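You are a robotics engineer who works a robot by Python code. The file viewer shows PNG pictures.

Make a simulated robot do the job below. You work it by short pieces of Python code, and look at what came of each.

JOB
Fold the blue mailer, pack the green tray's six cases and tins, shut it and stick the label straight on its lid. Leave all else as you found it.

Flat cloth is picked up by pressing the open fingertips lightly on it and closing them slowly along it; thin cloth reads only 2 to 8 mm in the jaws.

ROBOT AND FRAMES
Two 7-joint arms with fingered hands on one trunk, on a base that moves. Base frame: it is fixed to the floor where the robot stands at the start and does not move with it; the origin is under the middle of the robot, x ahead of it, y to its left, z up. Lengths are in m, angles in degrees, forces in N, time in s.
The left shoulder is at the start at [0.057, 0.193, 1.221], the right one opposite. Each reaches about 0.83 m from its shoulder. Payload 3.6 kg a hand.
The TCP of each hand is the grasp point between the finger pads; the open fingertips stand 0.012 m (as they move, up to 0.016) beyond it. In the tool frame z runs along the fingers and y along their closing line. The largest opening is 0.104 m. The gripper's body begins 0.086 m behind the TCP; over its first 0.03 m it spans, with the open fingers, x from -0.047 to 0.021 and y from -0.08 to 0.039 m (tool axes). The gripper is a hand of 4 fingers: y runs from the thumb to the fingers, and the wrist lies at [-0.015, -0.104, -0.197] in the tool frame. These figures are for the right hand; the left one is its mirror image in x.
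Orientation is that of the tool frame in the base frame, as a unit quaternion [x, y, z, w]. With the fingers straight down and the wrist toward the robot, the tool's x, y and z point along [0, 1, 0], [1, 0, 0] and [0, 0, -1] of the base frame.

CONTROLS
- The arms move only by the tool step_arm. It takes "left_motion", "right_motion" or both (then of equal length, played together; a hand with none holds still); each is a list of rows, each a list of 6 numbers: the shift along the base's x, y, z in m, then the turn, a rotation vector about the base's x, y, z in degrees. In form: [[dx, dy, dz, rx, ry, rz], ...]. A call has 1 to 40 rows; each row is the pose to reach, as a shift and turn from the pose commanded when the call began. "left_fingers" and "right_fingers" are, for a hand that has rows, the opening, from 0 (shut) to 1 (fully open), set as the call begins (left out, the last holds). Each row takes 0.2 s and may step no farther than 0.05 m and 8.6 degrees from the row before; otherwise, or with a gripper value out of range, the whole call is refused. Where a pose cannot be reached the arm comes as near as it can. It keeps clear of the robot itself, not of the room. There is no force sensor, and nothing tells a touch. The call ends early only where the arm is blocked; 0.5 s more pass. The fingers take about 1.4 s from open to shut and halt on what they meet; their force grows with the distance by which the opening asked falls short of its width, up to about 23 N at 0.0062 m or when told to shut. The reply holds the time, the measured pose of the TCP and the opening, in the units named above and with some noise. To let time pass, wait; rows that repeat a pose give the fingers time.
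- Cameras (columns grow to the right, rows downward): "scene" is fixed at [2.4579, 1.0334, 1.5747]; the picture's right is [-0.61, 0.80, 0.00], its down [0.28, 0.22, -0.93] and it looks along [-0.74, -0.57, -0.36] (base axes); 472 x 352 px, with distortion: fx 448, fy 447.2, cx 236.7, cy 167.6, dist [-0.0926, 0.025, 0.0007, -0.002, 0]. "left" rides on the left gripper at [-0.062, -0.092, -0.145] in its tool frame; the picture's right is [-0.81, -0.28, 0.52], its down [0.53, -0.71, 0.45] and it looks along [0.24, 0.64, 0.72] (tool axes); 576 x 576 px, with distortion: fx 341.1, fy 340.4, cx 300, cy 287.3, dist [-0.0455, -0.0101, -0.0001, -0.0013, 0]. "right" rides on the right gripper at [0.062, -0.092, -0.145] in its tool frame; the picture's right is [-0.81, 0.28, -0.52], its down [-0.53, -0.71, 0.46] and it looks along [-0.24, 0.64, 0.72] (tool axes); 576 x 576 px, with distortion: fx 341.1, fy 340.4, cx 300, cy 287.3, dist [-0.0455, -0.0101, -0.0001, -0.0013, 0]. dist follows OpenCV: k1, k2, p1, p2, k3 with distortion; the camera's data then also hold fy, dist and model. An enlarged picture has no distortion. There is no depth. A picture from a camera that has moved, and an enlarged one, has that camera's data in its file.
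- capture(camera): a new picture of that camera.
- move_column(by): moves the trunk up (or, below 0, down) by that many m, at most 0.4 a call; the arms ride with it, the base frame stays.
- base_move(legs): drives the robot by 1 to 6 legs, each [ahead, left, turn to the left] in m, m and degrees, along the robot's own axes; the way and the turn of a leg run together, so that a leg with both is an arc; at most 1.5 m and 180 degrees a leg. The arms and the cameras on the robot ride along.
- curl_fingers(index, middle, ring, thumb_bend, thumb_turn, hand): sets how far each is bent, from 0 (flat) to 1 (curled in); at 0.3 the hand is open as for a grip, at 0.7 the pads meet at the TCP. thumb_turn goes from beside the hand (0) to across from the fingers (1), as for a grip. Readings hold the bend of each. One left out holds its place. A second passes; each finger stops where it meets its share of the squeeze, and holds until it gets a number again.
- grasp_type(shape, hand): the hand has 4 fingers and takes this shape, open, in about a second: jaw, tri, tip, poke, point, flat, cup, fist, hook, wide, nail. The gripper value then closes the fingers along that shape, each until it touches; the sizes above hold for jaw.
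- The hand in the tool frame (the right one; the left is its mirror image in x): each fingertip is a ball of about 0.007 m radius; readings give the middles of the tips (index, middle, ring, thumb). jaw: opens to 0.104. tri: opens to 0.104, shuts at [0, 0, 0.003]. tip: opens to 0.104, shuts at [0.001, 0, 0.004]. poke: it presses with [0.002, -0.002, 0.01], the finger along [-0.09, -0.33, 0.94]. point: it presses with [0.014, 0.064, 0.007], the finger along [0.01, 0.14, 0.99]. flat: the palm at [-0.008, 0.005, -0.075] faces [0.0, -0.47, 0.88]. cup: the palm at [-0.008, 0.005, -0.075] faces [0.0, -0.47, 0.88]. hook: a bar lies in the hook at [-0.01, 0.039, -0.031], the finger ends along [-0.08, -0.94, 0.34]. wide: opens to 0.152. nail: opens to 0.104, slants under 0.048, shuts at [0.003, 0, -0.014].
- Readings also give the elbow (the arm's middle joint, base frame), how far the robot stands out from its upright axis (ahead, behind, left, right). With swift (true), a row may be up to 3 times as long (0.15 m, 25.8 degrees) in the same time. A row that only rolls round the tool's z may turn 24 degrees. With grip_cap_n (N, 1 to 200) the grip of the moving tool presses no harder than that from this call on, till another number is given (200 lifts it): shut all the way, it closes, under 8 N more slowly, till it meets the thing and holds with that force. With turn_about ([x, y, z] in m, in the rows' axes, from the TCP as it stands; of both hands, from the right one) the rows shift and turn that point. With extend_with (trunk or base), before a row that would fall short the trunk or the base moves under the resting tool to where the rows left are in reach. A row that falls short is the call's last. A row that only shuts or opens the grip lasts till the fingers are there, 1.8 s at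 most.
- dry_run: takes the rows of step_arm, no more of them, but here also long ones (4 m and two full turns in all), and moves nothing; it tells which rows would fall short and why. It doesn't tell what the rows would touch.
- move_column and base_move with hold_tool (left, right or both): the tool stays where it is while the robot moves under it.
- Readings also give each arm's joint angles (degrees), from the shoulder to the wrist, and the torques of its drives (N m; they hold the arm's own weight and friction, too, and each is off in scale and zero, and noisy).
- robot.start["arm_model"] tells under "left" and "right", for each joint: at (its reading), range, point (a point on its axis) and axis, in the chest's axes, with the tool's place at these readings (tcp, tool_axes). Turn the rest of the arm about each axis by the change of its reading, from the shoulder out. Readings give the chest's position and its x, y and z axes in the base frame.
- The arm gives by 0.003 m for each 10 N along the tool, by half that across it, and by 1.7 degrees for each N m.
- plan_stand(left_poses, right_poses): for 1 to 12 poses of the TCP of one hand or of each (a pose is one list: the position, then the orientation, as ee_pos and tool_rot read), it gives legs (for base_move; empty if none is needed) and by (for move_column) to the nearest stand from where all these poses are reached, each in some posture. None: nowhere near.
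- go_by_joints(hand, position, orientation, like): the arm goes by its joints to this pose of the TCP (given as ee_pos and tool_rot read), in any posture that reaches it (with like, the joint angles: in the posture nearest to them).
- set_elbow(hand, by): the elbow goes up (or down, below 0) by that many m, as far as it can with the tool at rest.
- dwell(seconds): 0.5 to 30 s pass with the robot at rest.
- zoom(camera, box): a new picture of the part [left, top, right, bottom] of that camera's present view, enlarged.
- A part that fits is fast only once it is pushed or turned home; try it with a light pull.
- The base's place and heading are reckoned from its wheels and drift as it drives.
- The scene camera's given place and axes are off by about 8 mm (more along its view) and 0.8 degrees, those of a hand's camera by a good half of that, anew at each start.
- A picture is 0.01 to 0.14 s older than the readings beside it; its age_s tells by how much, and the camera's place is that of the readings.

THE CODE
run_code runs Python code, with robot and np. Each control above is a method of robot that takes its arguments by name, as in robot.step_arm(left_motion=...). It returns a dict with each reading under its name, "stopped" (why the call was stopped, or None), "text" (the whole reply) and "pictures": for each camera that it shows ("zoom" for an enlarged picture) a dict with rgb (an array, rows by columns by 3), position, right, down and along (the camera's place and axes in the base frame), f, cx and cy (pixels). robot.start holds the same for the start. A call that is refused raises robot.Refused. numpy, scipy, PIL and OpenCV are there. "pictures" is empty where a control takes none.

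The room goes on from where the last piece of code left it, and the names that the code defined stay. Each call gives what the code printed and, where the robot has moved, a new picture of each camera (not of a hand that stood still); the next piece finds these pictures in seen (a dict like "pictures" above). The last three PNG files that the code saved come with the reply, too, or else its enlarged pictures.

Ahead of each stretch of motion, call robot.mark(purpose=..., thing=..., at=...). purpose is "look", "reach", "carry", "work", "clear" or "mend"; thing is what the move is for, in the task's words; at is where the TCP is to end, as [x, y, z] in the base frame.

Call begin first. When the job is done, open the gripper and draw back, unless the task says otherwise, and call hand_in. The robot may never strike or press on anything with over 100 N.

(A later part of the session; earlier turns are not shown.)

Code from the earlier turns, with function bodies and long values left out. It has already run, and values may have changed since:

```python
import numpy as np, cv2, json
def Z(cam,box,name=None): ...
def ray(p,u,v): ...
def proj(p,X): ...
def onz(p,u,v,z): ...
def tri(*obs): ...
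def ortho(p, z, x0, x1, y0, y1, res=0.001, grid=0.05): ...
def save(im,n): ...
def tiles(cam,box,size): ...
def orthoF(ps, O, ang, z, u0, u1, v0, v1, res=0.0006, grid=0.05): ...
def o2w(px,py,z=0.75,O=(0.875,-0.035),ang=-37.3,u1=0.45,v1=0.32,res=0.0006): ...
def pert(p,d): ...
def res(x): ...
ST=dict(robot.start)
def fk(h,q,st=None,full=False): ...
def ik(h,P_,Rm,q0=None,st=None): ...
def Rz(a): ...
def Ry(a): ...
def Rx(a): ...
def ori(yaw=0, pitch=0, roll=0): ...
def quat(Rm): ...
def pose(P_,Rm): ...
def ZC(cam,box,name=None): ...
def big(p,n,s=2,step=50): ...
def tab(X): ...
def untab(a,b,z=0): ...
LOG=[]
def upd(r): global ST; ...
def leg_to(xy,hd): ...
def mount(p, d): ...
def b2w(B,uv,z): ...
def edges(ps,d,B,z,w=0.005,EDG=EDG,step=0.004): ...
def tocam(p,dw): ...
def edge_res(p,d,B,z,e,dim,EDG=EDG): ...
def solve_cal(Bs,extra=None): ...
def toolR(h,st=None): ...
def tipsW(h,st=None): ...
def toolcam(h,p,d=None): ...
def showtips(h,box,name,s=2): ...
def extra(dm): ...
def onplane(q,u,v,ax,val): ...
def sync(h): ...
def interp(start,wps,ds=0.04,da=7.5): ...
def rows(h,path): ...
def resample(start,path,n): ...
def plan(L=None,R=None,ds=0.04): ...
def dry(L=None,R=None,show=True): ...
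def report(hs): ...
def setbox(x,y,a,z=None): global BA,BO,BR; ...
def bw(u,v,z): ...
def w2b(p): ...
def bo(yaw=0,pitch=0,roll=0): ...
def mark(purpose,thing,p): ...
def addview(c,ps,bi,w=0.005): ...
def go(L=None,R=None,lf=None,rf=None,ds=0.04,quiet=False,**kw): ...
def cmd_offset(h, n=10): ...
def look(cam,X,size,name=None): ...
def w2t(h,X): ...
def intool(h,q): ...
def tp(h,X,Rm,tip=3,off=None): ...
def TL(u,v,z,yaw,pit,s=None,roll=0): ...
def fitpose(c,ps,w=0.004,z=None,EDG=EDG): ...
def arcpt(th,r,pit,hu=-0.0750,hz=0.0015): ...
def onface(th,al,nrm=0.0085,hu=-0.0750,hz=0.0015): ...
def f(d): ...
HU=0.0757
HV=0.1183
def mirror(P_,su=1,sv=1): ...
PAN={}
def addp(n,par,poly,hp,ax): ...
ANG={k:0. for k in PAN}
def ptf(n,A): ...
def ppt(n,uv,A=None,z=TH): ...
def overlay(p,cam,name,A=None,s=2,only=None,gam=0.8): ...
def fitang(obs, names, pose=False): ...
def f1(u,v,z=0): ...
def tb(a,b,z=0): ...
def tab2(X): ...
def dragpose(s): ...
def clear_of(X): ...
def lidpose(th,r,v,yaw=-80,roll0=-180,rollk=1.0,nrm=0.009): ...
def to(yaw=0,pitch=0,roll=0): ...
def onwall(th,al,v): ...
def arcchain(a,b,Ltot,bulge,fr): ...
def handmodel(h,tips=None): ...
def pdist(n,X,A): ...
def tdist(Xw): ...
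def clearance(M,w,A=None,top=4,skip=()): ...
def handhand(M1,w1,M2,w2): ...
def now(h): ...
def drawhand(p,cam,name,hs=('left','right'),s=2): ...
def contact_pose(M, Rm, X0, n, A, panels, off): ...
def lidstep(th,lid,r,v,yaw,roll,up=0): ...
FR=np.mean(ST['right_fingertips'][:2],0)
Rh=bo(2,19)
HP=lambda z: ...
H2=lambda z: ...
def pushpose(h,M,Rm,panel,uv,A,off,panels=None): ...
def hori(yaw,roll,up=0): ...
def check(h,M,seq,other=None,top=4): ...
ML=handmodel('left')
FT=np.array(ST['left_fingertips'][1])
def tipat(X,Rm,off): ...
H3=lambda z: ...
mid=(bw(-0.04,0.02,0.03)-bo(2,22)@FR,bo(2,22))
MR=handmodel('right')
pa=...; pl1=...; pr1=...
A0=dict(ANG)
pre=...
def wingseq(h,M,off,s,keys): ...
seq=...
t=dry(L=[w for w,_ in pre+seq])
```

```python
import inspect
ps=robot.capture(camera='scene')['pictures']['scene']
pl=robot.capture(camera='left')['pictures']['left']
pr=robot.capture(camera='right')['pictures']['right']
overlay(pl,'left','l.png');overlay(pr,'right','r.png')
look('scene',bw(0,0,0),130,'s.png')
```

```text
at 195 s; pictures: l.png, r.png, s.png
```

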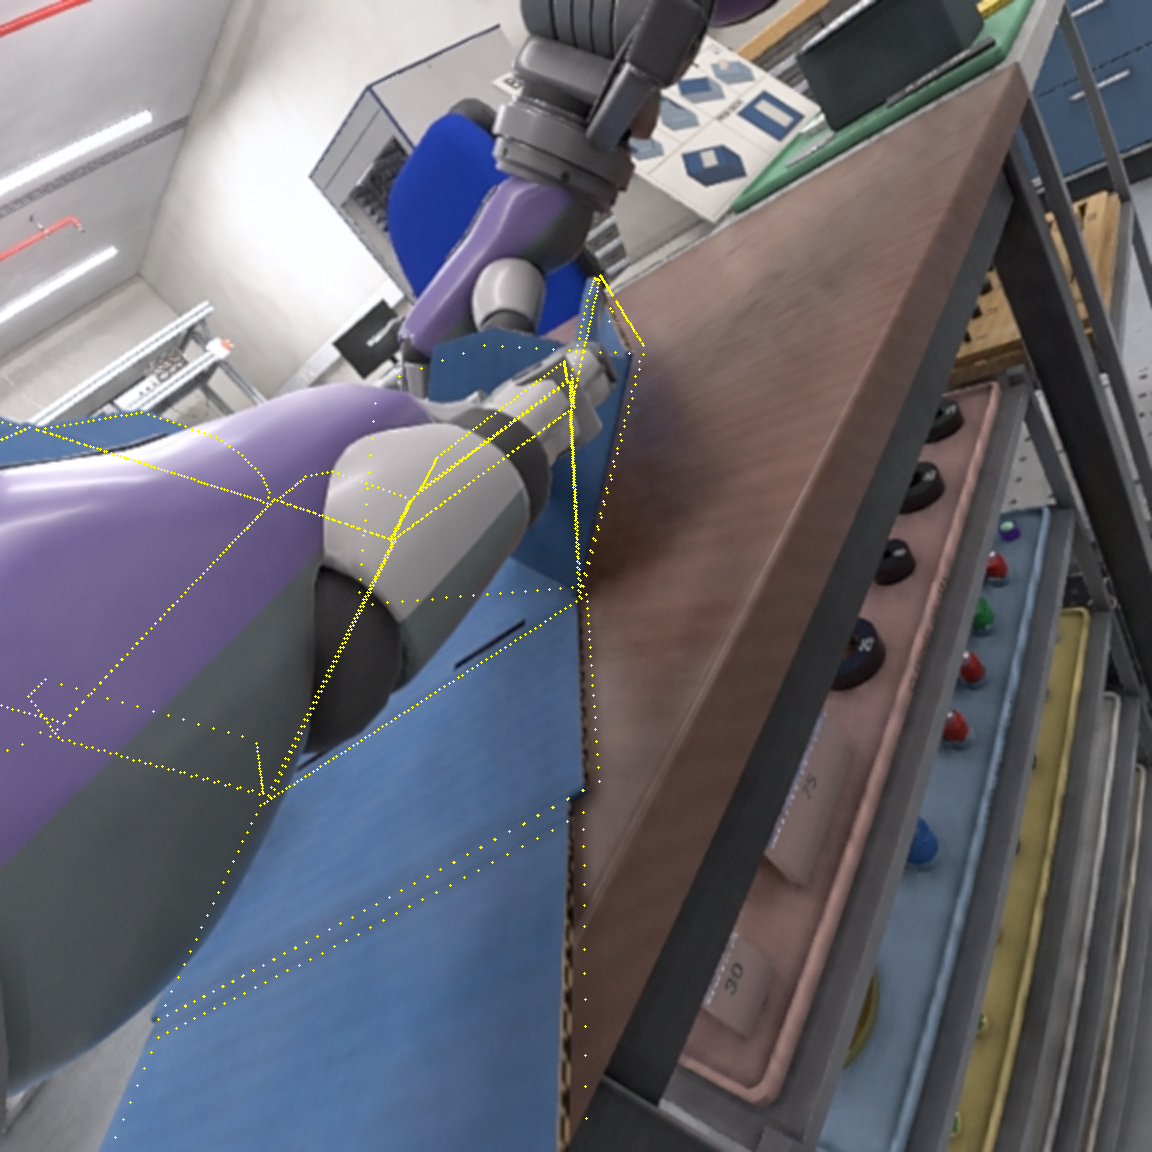

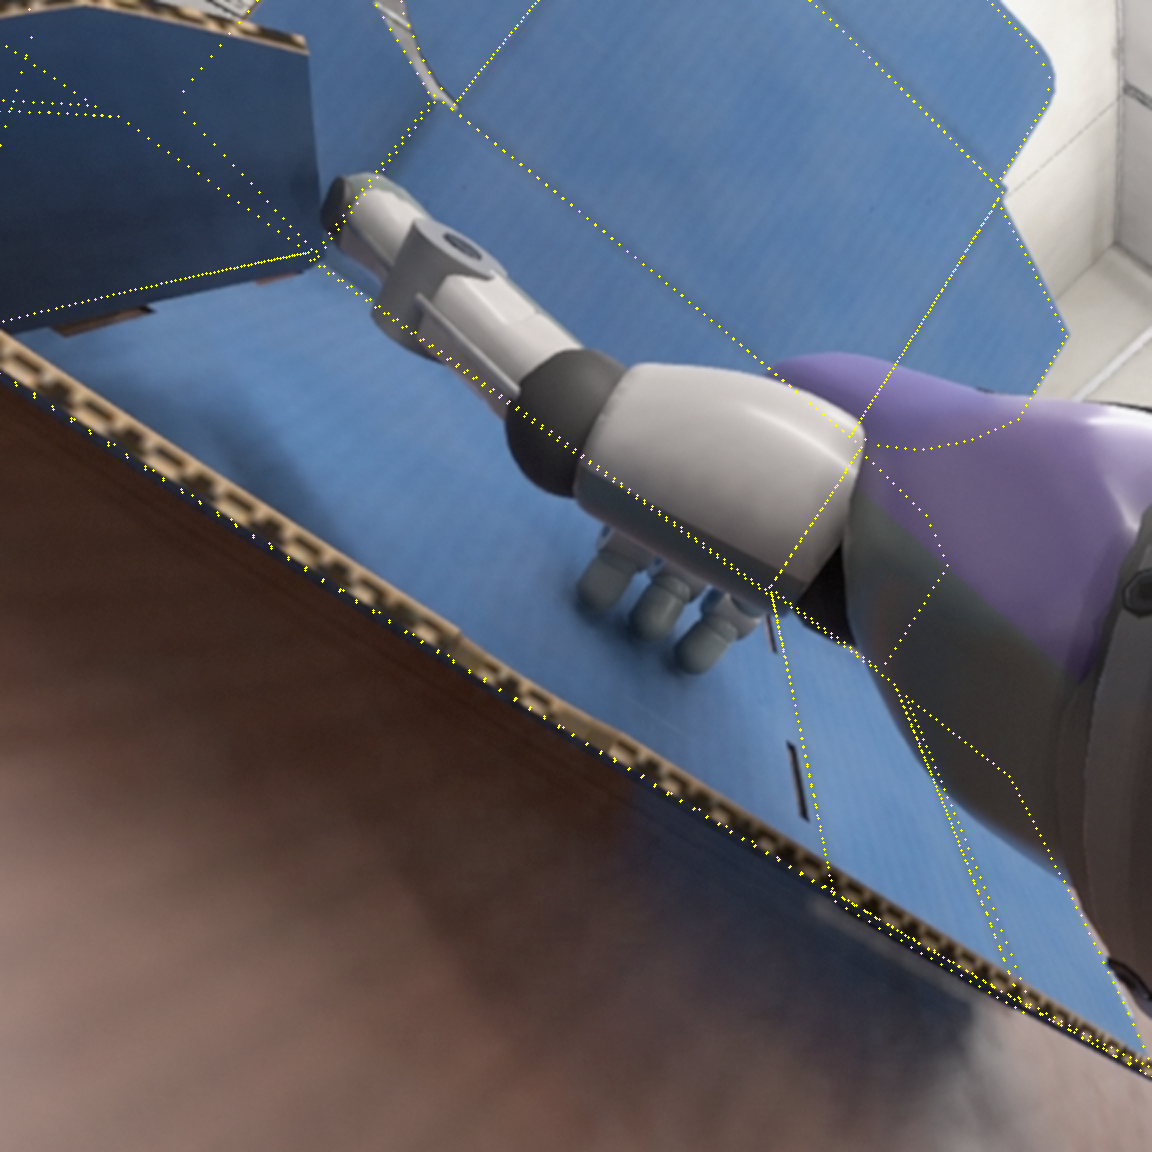

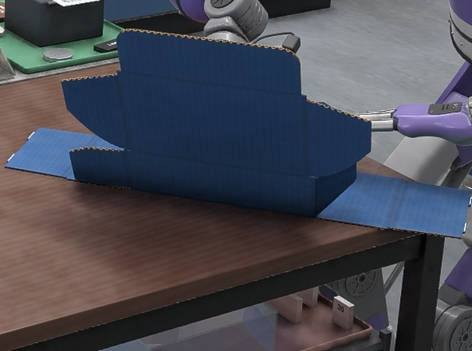

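```python
print(len(pre),len(seq))
check('left',ML,pre+seq,other=(MR,now('right')))
t=dry(L=[w for w,_ in pre+seq])
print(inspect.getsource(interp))
print({k:v for k,v in ST.items()})
for n in PAN: print(n,PAN[n]['par'],np.round(PAN[n]['poly'],4).tolist(),np.round(PAN[n].get('hp'),4) if PAN[n]['par'] else '',PAN[n].get('ax'))
```

```text
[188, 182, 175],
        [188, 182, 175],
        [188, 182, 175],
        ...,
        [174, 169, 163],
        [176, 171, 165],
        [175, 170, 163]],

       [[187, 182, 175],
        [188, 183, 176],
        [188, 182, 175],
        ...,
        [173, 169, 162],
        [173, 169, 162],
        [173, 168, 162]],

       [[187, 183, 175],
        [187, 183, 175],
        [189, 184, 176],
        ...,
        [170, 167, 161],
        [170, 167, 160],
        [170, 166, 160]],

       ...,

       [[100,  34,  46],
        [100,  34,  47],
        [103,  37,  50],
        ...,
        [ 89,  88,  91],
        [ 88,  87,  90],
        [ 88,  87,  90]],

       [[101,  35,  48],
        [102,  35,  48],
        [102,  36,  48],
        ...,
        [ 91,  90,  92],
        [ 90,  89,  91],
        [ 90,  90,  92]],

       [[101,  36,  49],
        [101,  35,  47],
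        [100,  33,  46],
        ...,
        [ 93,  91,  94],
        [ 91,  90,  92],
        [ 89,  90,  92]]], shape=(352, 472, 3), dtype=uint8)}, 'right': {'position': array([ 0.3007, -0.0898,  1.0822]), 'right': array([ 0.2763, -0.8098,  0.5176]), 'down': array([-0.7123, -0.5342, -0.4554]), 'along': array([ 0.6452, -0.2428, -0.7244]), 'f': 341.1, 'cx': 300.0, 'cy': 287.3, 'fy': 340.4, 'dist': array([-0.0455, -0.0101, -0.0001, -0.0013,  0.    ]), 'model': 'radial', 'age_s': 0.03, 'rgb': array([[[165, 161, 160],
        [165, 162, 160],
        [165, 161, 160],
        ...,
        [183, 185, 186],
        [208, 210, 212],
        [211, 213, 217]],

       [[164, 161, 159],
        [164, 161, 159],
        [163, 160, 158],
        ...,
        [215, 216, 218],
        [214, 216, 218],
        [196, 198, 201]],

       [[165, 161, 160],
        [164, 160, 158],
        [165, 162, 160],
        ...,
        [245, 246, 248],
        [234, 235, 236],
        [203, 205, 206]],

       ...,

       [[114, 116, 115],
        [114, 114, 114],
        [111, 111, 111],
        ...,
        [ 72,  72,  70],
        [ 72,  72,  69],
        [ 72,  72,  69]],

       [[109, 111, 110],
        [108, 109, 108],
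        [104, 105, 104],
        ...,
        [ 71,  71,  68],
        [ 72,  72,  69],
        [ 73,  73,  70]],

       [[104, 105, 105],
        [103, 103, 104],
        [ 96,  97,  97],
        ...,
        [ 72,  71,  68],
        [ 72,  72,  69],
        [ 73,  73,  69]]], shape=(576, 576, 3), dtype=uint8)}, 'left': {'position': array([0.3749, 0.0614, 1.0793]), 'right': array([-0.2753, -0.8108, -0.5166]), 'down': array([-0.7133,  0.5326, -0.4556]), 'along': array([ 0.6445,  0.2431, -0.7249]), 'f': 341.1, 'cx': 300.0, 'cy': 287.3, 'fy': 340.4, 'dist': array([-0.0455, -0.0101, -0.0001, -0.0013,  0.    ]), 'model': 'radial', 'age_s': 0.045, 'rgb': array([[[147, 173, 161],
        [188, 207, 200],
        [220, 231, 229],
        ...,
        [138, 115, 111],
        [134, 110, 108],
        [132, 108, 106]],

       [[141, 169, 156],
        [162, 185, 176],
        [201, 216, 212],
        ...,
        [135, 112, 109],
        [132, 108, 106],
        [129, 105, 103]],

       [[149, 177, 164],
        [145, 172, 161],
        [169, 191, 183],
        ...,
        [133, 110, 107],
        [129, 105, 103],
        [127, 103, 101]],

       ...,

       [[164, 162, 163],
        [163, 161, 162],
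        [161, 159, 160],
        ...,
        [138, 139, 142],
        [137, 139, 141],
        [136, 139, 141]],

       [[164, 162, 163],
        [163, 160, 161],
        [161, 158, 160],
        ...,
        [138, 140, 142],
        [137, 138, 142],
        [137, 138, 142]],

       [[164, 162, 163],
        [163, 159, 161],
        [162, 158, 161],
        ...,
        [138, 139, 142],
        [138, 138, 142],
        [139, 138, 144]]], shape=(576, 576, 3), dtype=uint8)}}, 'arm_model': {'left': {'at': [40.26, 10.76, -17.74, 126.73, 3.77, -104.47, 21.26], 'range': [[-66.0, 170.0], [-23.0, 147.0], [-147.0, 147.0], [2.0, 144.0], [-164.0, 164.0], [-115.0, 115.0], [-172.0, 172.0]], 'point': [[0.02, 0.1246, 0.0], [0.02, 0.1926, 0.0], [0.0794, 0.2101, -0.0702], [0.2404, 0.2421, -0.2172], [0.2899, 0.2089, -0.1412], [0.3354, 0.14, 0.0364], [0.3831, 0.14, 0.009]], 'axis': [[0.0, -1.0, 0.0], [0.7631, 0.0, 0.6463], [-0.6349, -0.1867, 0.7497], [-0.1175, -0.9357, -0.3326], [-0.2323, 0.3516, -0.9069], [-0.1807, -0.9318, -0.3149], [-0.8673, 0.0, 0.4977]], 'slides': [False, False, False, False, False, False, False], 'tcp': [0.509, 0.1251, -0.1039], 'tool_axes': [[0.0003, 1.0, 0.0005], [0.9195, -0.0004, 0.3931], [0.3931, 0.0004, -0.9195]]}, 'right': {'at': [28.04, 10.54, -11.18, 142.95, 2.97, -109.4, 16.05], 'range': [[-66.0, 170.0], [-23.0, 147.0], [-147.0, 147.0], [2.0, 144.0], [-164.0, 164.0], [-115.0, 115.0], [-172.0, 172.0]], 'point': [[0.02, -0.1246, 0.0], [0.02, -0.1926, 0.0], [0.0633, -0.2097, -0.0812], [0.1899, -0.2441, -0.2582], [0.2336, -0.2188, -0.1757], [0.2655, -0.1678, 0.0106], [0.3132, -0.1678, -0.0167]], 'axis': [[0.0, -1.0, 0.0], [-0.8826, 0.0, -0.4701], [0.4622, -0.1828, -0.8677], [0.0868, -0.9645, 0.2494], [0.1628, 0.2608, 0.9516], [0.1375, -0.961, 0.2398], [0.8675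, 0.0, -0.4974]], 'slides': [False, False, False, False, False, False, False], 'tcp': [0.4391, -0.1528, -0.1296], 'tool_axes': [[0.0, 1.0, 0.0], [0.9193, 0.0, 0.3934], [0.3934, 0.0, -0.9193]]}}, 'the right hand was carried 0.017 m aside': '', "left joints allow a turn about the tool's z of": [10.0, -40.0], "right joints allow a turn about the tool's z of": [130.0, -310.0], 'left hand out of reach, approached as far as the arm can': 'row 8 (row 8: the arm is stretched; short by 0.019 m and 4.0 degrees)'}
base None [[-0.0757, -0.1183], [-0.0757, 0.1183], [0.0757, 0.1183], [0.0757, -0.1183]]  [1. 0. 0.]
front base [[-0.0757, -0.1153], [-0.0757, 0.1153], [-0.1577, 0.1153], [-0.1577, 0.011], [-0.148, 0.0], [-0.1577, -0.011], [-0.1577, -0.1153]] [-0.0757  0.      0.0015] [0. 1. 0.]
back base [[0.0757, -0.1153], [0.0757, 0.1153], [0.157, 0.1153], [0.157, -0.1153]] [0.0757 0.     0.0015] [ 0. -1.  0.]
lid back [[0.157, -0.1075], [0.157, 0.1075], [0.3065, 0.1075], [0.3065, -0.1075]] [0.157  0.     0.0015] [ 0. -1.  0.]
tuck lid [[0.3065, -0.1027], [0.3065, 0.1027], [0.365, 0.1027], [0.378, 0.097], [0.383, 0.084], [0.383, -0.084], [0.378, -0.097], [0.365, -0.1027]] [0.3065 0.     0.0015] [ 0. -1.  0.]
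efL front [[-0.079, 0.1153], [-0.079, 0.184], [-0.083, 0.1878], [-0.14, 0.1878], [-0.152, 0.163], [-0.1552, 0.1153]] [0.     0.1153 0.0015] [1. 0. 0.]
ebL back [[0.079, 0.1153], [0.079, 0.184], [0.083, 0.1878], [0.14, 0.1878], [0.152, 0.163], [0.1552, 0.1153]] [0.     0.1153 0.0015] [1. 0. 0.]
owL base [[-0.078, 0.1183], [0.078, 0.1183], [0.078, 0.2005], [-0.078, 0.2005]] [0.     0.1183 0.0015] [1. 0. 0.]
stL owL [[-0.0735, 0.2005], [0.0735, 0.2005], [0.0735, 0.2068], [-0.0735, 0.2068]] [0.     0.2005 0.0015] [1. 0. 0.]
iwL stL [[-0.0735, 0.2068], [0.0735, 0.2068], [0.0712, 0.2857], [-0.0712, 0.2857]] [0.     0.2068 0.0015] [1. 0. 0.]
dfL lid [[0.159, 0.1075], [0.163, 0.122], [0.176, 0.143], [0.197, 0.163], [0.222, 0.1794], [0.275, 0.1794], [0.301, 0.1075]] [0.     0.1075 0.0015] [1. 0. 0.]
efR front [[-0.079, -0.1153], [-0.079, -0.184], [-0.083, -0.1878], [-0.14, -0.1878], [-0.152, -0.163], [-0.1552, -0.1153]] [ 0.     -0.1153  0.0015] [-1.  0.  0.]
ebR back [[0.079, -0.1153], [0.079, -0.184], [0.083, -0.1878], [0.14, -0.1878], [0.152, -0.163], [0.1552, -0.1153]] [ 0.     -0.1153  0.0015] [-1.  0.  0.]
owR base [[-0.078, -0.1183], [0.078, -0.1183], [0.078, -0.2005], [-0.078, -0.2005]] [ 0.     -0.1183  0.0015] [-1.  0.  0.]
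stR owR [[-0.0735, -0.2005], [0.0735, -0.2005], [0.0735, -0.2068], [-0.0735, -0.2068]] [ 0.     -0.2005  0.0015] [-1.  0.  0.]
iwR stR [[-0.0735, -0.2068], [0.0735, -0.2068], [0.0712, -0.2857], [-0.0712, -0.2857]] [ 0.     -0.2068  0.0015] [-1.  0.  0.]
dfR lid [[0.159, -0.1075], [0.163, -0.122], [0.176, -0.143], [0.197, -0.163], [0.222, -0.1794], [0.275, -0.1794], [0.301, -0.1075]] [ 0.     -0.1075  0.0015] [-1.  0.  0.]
at 195 s; pictures: scene
```

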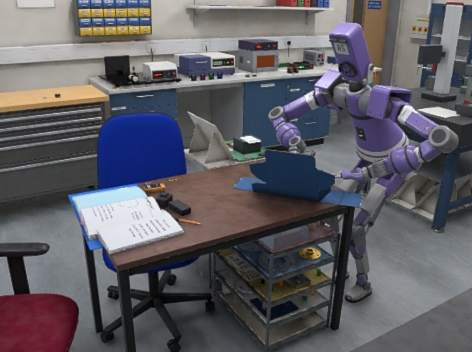

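```python
print(len(pre),len(seq))
check('left',ML,pre+seq,other=(MR,now('right')))
print([ (round(A['owL']),round(A['stL'])) for _,A in pre+seq])
t=dry(L=[w for w,_ in pre+seq])
```

```text
5 7
[ 29  96 -71 132  70  26 -30] 0.0 [-0.06  0.17  0.06] [(14.3, 'efL', 'middleT'), (50.0, 'owL', 'middleT'), (53.0, 'table', 'middleT'), (54.0, 'iwL', 'thumb2')] (97, 'middleT', 'thumbT')
[ 21 100 -72 115  48  46  -7] 0.0 [-0.02  0.26  0.05] [(40.0, 'iwL', 'middleT'), (43.0, 'table', 'middleT'), (64.0, 'stL', 'middleT'), (68.8, 'owL', 'middleT')] (192, 'middleT', 'thumbT')
[ 21  94 -71  95  39  59   6] 0.0 [0.025 0.312 0.025] [(27.3, 'iwL', 'middleT'), (38.0, 'table', 'indexT'), (100.5, 'stL', 'middleT'), (106.6, 'owL', 'middleT')] (256, 'middleT', 'thumbT')
[ 24  84 -71  82  33  62  11] 0.0 [ 0.04   0.312 -0.014] [(22.8, 'iwL', 'middleT'), (38.0, 'table', 'indexT'), (99.1, 'stL', 'middleT'), (105.4, 'owL', 'middleT')] (269, 'middleT', 'thumbT')
[ 26  81 -70  83  32  58  12] 0.0 [ 0.04   0.285 -0.02 ] [(10.9, 'iwL', 'middle7'), (17.6, 'table', 'indexT'), (73.7, 'stL', 'middleT'), (79.8, 'owL', 'middleT')] (247, 'middleT', 'thumbT')
[ 27  81 -69  86  32  55  12] 0.0 [ 0.04   0.268 -0.017] [(0.2, 'iwL', 'ring7'), (5.1, 'table', 'indexT'), (56.9, 'stL', 'middleT'), (63.0, 'owL', 'middleT')] (232, 'middleT', 'thumbT')
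[ 26  88 -69  95  36  53   9] 0.0 [0.036 0.261 0.019] [(0.0, 'iwL', 'ring7'), (12.4, 'table', 'indexT'), (47.9, 'stL', 'middleT'), (54.2, 'owL', 'middleT')] (214, 'middleT', 'thumbT')
[ 28  94 -68 107  40  46   6] 0.0 [0.025 0.231 0.05 ] [(0.1, 'iwL', 'middleT'), (27.4, 'stL', 'middleT'), (33.8, 'owL', 'middleT'), (42.0, 'table', 'thumb6')] (179, 'middleT', 'thumbT')
[ 29  95 -67 115  44  37   2] 0.0 [0.012 0.2   0.059] [(0.1, 'iwL', 'middleT'), (5.0, 'stL', 'middleT'), (10.9, 'owL', 'middleT'), (45.9, 'ebL', 'middleT')] (145, 'middleT', 'thumbT')
[ 32  94 -65 121  49  26  -1] 0.0 [0.003 0.169 0.056] [(0.1, 'owL', 'middleT'), (3.9, 'stL', 'middleT'), (5.6, 'iwL', 'middle7'), (21.0, 'ebL', 'ringT')] (113, 'middleT', 'thumbT')
[ 34  93 -63 124  54  18  -5] 0.0 [0.    0.144 0.059] [(0.1, 'owL', 'middleT'), (9.9, 'ebL', 'ringT'), (11.6, 'stL', 'middle7'), (14.8, 'iwL', 'ring7')] (88, 'indexT', 'thumbT')
[ 36  90 -61 125  58  13  -8] 0.0 [0.    0.121 0.06 ] [(0.1, 'owL', 'middleT'), (13.4, 'ebL', 'ringT'), (17.8, 'efL', 'indexT'), (18.3, 'stL', 'middleT')] (68, 'indexT', 'thumbT')
[(0, 0), (0, 0), (0, 0), (0, 0), (0, 0), (0, 0), (10, 3), (23, 7), (38, 7), (54, 4), (74, 3), (96, 3)]
every row is in reach
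at 195 s; pictures: scene
```

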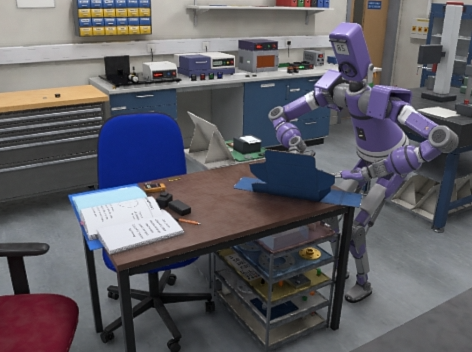

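```python
mark('reach','blue mailer left side wall',pre[-1][0][0])
r=go(L=[w for w,_ in pre],quiet=True)
if not r.get('stopped'):
    mark('work','blue mailer left side wall',seq[-1][0][0])
    r=go(L=[w+(0.025,) for w,_ in seq])
ANG.update(owL=96,stL=3,iwL=3,efL=92,ebL=92)
pl=robot.capture(camera='left')['pictures']['left']
pr=robot.capture(camera='right')['pictures']['right']
overlay(pl,'left','l.png');overlay(pr,'right','r.png')
look('scene',bw(0,0,0),130,'s.png')
```

```text
left t 200.1 box [-0.0126  0.2123  0.0013] err mm [-1.9  0.8  0.7] deg [ 0.2  0.3 -0.2] open 0.0001 bend [0.01, 0.0, 0.01, 0.7, 0.0]
   q [37.2, 89.6, -62.4, 125.4, 58.0, 12.6, -8.0] tau [4.14, 9.59, 5.32, 3.85, -0.01, 1.36, 0.01]
   tips [[-0.0107, 0.0936, -0.0217], [0.0108, 0.1076, -0.0209], [0.0328, 0.0973, -0.0241], [-0.0416, 0.0568, -0.0462]]
at 200 s; pictures: scene, left, l.png, r.png, s.png
```

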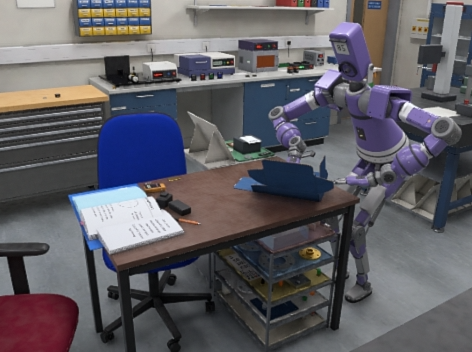

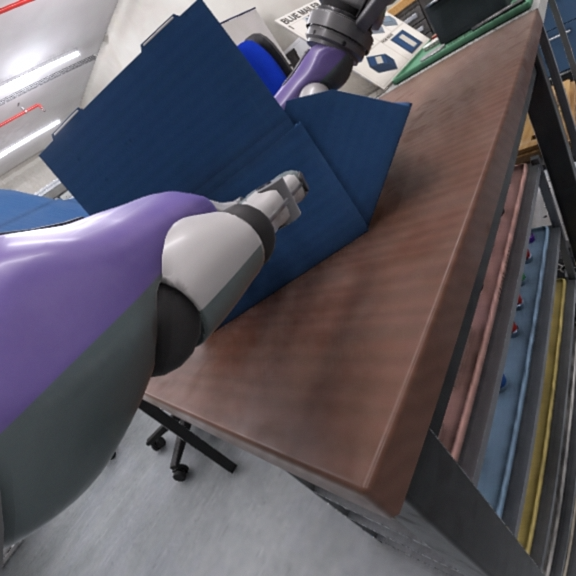

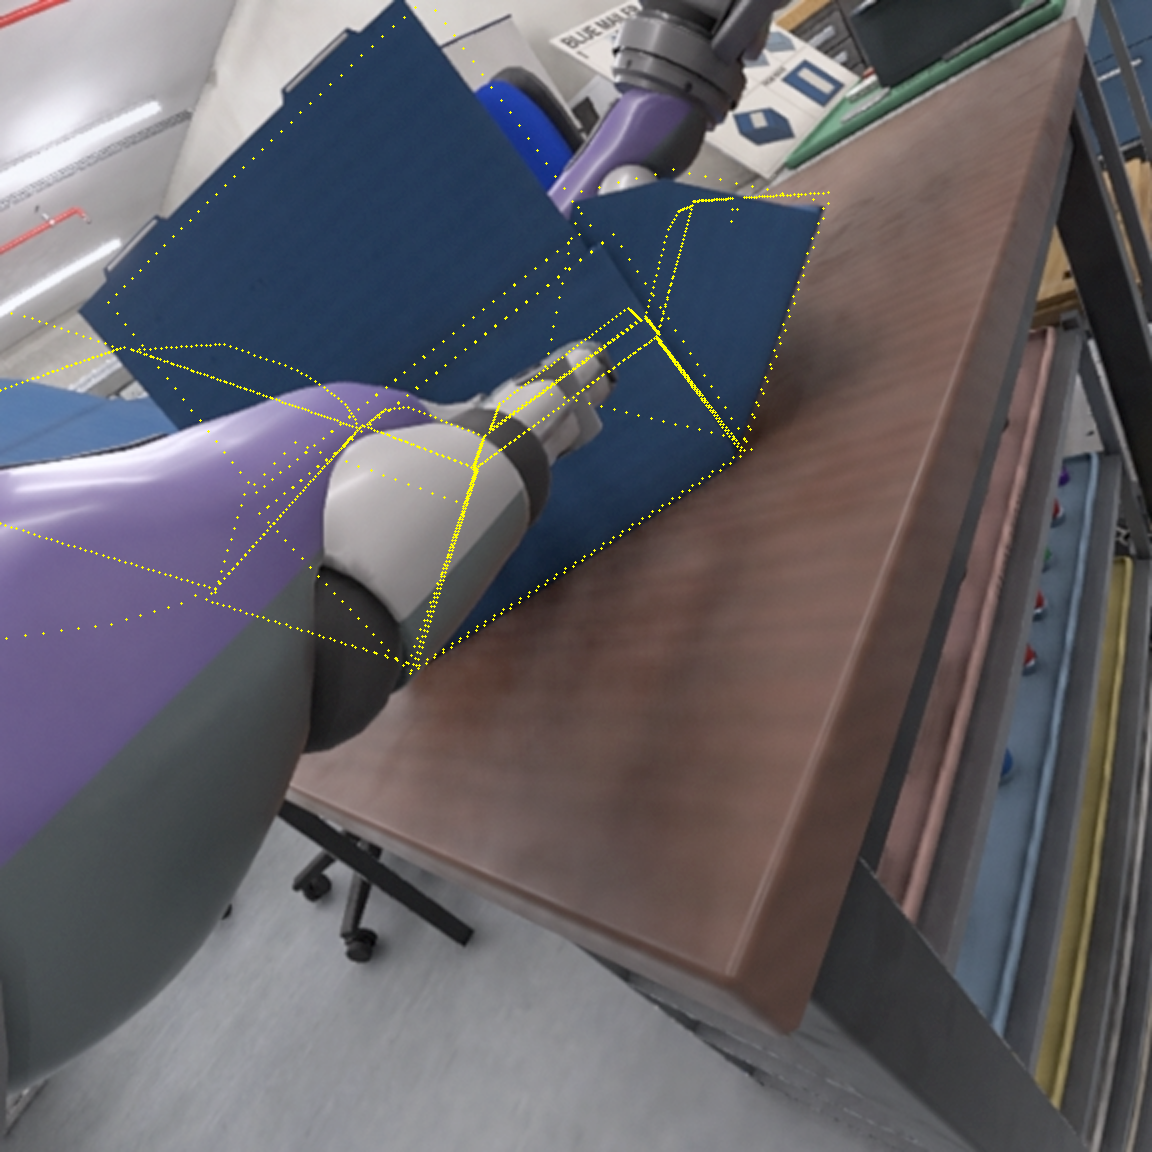

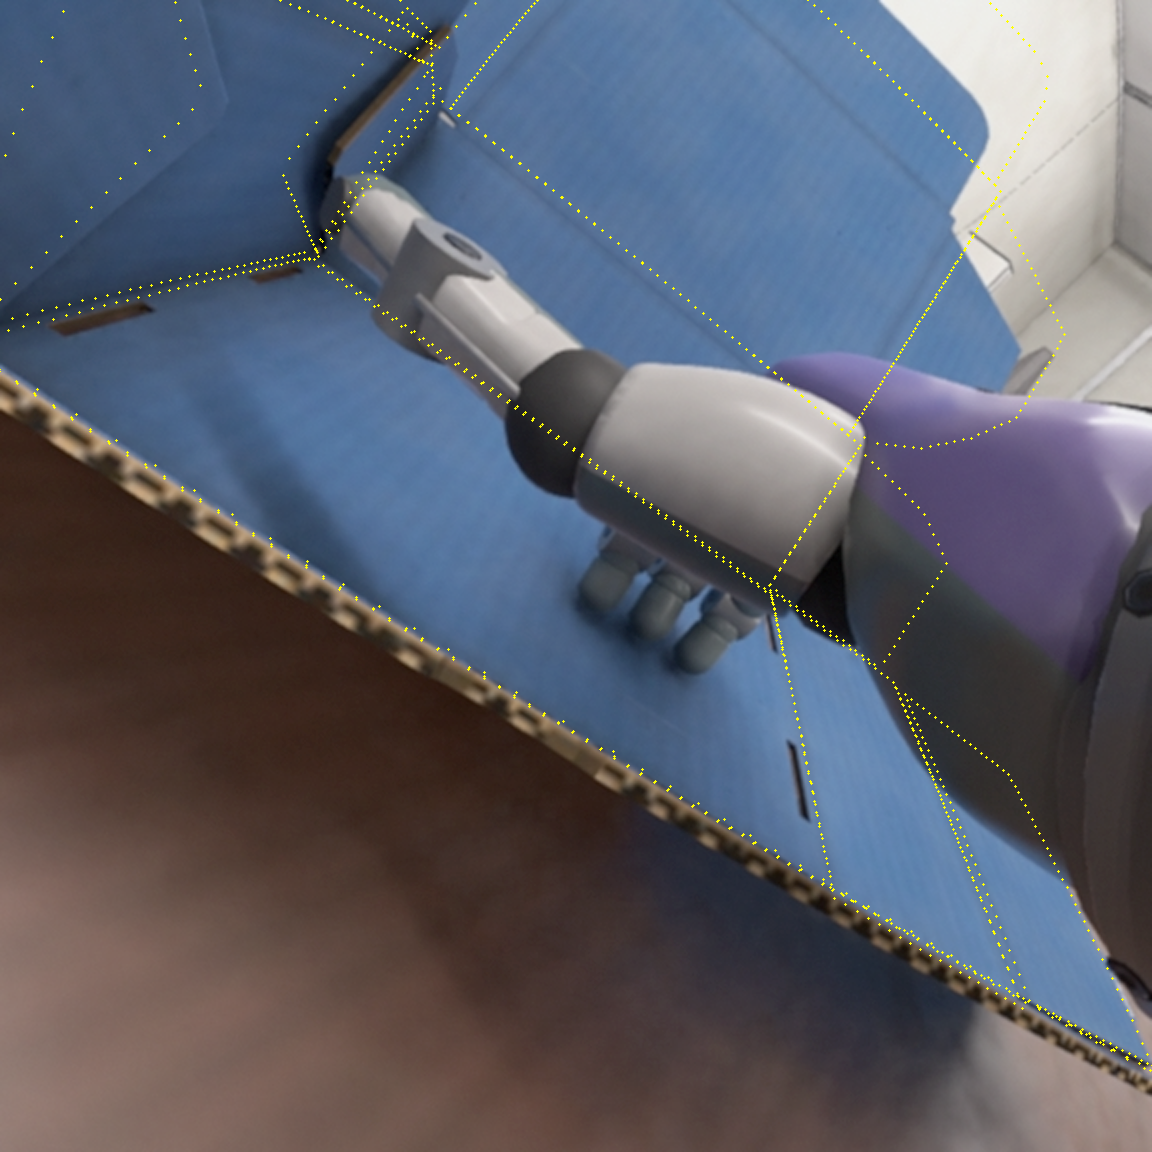

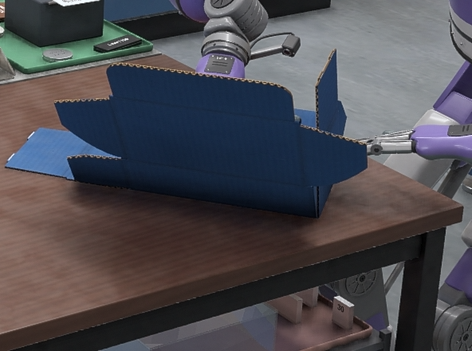

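```python
pz=Z('right',[0,0,288,288],'a.png')
ps=look('scene',bw(0.05,0.08,0.08),80,'s.png')
pl2=Z('left',[260,60,460,260],'b.png')
print(pz['rgb'].shape,ps['rgb'].shape,pl2['rgb'].shape)
```

```text
(576, 576, 3) (351, 472, 3) (576, 576, 3)
at 200 s; pictures: a.png, s.png, b.png
```

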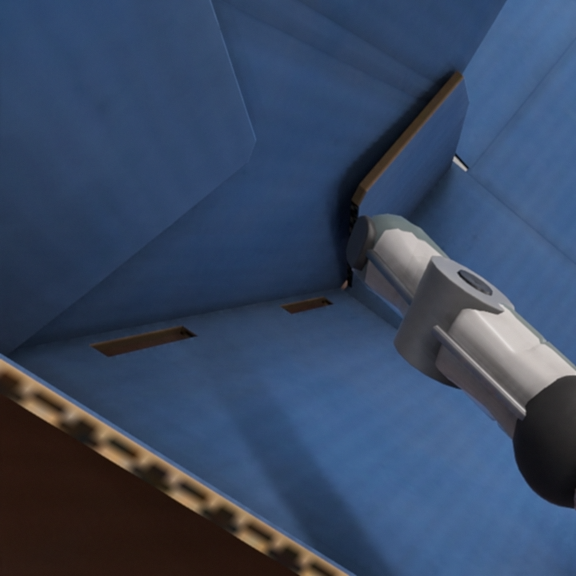

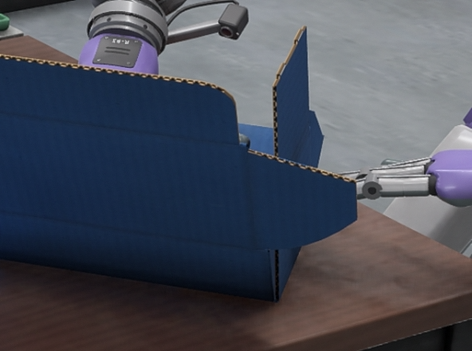

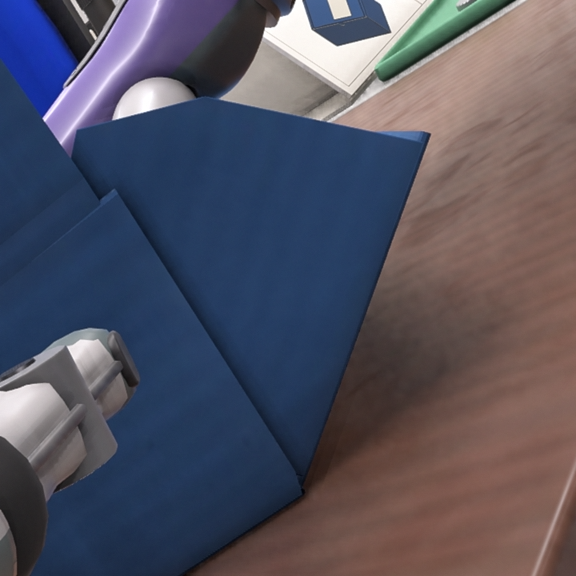

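```python
f=lambda x,y:np.array([x/2-0.5,y/2-0.5])
obs=[(pr,'right','lid',(0.3065,-0.1075),f(950,217)),(pr,'right','dfR',(0.275,-0.1794),f(1020,350)),(pr,'right','lid',(0.157,0.1075),f(466,170-50)),
(pr,'right','ebL',(0.14,0.1878),f(463,74-45)),
]
obs=[(pr,'right','lid',(0.3065,-0.1075),f(950,217)),(pr,'right','dfR',(0.275,-0.1794),f(1020,350)),(pr,'right','lid',(0.157,0.1075),f(456,125)),
(pl,'left','iwL',(-0.0712,0.2857),f(403,2)),(pl,'left','iwL',(0.0712,0.2857),f(80,312)),(pl,'left','owL',(-0.078,0.2005),f(600,250)),
(pl,'left','efL',(-0.1552,0.1153),f(820,210)),(pl,'left','efL',(-0.152,0.163),f(660,180)),(pl,'left','efL',(-0.14,0.1878),f(572,203)),(pr,'right','efL',(-0.083,0.1878),f(228,100)),
(pr,'right','ebL',(0.14,0.1878),f(447,32)),(pr,'right','ebL',(0.083,0.1878),f(335,158))]
fitang(obs,['back','lid','owL','iwL','front','efL','ebL'])
overlay(pr,'right','r.png');overlay(pl,'left','l.png')
```

```text
{'back': np.float64(51.9), 'lid': np.float64(-3.1), 'owL': np.float64(82.8), 'iwL': np.float64(19.5), 'front': np.float64(43.2), 'efL': np.float64(95.6), 'ebL': np.float64(99.0)} [] res [ 1.2  1.9  0.1 -0.  -3.3 -1.1  8.2 -7.9  1.9 -0.   9.2 -7.1 -0.3 -4.7  1.  -2.6  0.4 -1.5 -3.6  4.2  1.1 -1.7  0.2  0.3]
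at 200 s; pictures: r.png, l.png
```

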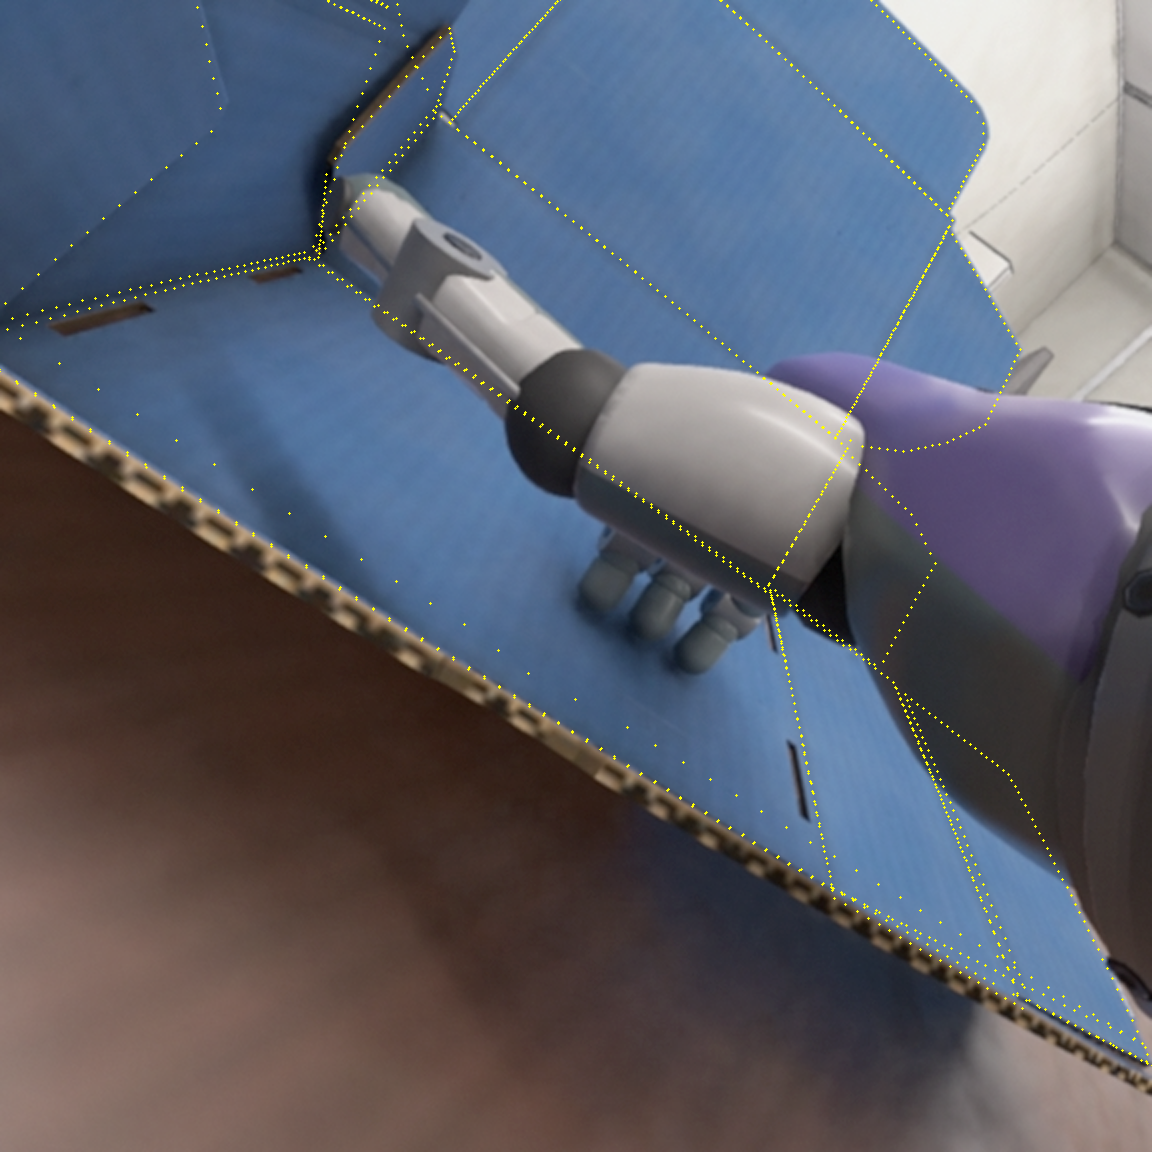

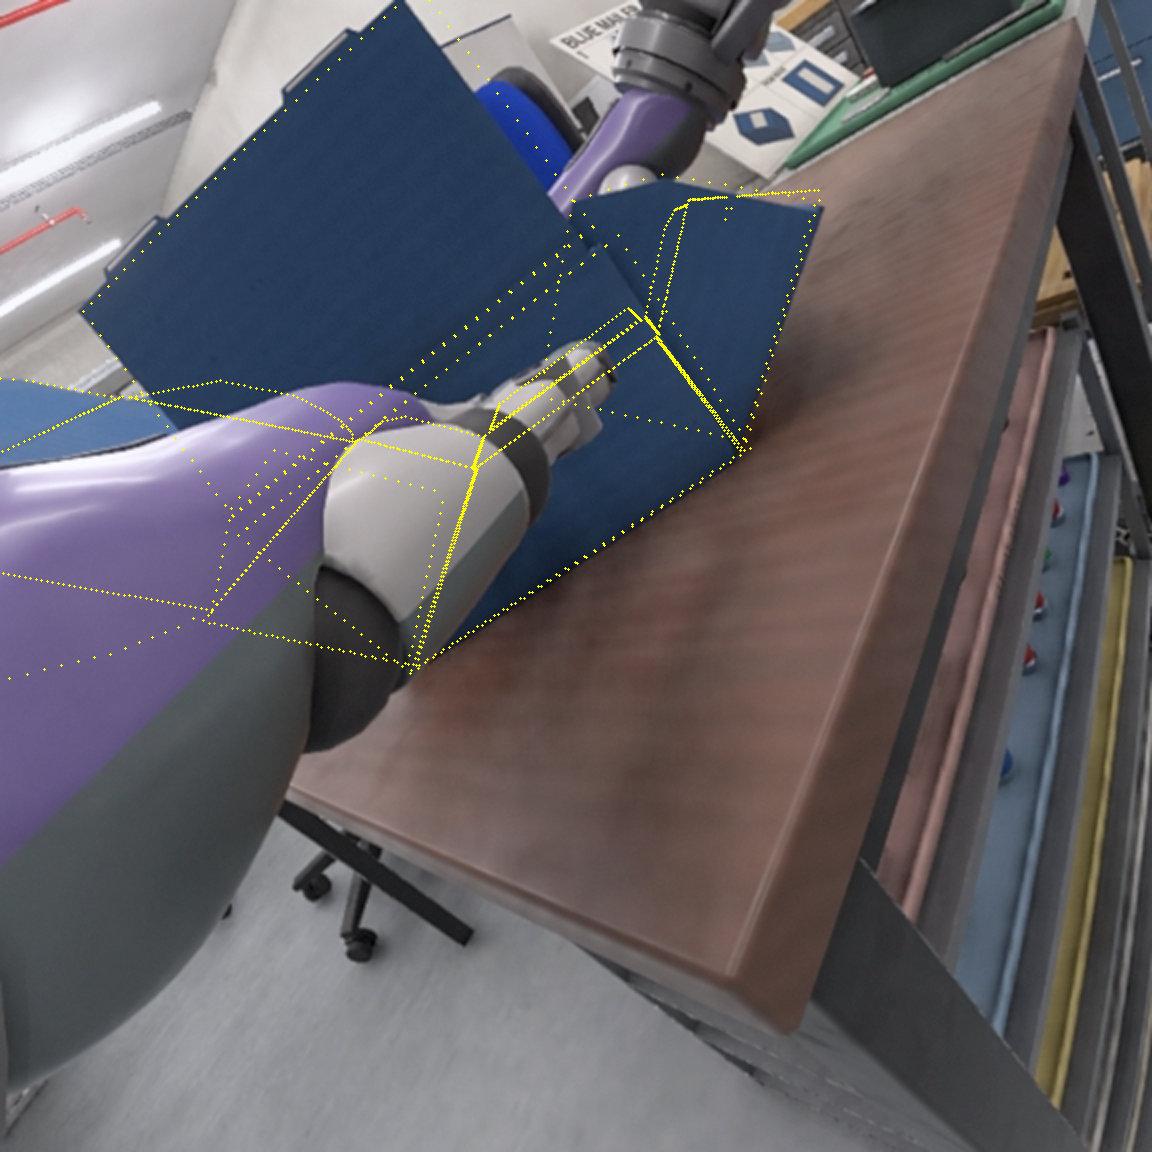

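```python
ANG.update(owL=90,stL=3,iwL=3)
seenb=set()
for l in LOG:
    for h in('left','right'):
        b=l.get(h+'_bend'); t=l.get(h+'_fingertips')
        if b is None: continue
        k=(h,tuple(np.round(np.array(b)*25).astype(int)))
        if k in seenb: continue
        seenb.add(k); print(h[0],l['time'],b,np.round(np.array(t)*1000).astype(int).tolist())
print(np.round(BR.T@Rh,3),FR,FT)
print({k:ST[k] for k in ST if k.startswith(('chest','robot','trunk','stands','left_elbow','right_elbow'))})
```

```text
l 3.4 [0.3, 0.3, 0.3, 0.3, 0.97] [[-6, 58, 3], [11, 58, 3], [28, 60, 0], [0, -59, 2]]
r 3.4 [0.3, 0.3, 0.3, 0.3, 0.97] [[6, 59, 4], [-10, 59, 3], [-29, 59, 0], [-1, -59, 2]]
l 15.1 [0.31, 0.9, 0.93, 0.34, 0.97] [[0, 58, 3], [8, -4, -42], [25, -7, -52], [0, -59, 2]]
l 22.3 [0.67, 0.93, 0.95, 0.42, 1.0] [[-2, 26, -14], [9, -4, -46], [25, -7, -56], [-2, -28, -15]]
l 25.2 [0.67, 0.93, 0.95, 0.46, 1.0] [[-2, 26, -14], [9, -4, -46], [25, -7, -56], [-2, -26, -15]]
r 25.2 [0.3, 0.29, 0.3, 0.37, 0.97] [[6, 59, 4], [-10, 60, 4], [-29, 59, 0], [0, -60, 1]]
l 45.2 [0.68, 0.93, 0.95, 0.45, 1.0] [[-2, 26, -14], [9, -4, -46], [25, -7, -56], [-2, -27, -16]]
r 45.2 [0.3, 0.3, 0.3, 0.38, 0.97] [[6, 59, 4], [-11, 59, 4], [-29, 59, 0], [-1, -56, 1]]
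l 52.9 [0.66, 0.93, 0.95, 0.48, 1.0] [[-2, 26, -14], [9, -4, -46], [25, -7, -56], [-3, -24, -14]]
l 68.2 [0.66, 0.93, 0.95, 0.45, 1.0] [[-2, 26, -14], [9, -4, -46], [25, -7, -56], [-1, -27, -14]]
l 118.0 [0.32, 0.34, 0.36, 0.34, 0.99] [[-6, 57, 3], [11, 54, 4], [28, 51, 2], [0, -58, 2]]
r 127.9 [0.48, 0.48, 0.48, 0.48, 1.0] [[6, 36, 3], [-11, 35, 4], [-27, 38, 0], [0, -36, 4]]
r 131.4 [0.7, 0.71, 0.71, 0.69, 1.0] [[7, 4, 4], [-11, 6, 3], [-28, 2, 1], [0, -9, 3]]
r 135.1 [0.69, 0.71, 0.72, 0.69, 1.0] [[13, 3, 4], [-10, 3, 3], [-27, 1, -1], [4, -9, 2]]
r 136.8 [0.54, 0.54, 0.54, 0.54, 1.0] [[6, 28, 4], [-11, 28, 4], [-27, 28, 0], [0, -28, 4]]
l 139.9 [0.02, 0.03, 0.03, 0.32, 0.14] [[-11, 92, -19], [10, 103, -14], [33, 95, -21], [-49, 52, -45]]
l 141.2 [0.01, 0.0, 0.0, 0.7, 0.01] [[-11, 93, -21], [11, 106, -20], [32, 98, -24], [-40, 56, -46]]
r 141.2 [0.57, 0.57, 0.57, 0.32, 0.75] [[6, 24, 4], [-11, 24, 4], [-28, 24, 0], [36, -61, -3]]
r 142.5 [0.57, 0.57, 0.57, 0.72, 0.56] [[6, 24, 4], [-11, 24, 4], [-28, 24, 0], [58, -6, -11]]
r 145.7 [0.57, 0.58, 0.57, 0.74, 0.07] [[7, 24, 3], [-11, 24, 2], [-28, 24, 0], [90, 16, -59]]
l 149.4 [0.0, 0.0, 0.0, 0.32, 0.0] [[-11, 97, -27], [9, 107, -21], [32, 98, -24], [-41, 57, -47]]
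r 149.4 [0.56, 0.58, 0.57, 0.78, 0.14] [[6, 25, 4], [-11, 24, 2], [-28, 24, 0], [90, 15, -60]]
r 151.2 [0.55, 0.58, 0.57, 0.77, 0.08] [[8, 26, 4], [-11, 25, 2], [-28, 24, 0], [95, 12, -63]]
r 154.9 [0.57, 0.57, 0.57, 0.39, 0.07] [[8, 26, 2], [-11, 26, 2], [-28, 24, 0], [93, 13, -61]]
r 158.0 [0.57, 0.57, 0.57, 0.36, 0.06] [[8, 26, 2], [-11, 26, 2], [-28, 24, 0], [95, 11, -62]]
r 161.1 [0.57, 0.57, 0.57, 0.78, 0.11] [[8, 26, 2], [-11, 26, 2], [-28, 24, 0], [93, 14, -62]]
[[-0.015  0.945  0.326]
 [ 1.     0.015  0.005]
 [ 0.     0.326 -0.946]] [-0.0024  0.0243  0.004 ] [ 0.0107  0.1067 -0.0193]
{'left_elbow': [0.5908, 0.6597, 1.0938], 'right_elbow': [0.4318, -0.2348, 0.9595], 'trunk travel left (down, up)': [-0.35, 0.186], 'robot x, y, heading': [0.3241, 0.2159, -21.0], 'stands out': [0.52, 0.273, 0.57, 0.446], 'chest position': [0.3787, 0.1994, 1.1288], 'chest axes': [[0.795, -0.3077, -0.5228], [0.3609, 0.9326, -0.0001], [0.4876, -0.1886, 0.8525]]}
at 200 s; pictures: none, as the robot has not moved
```

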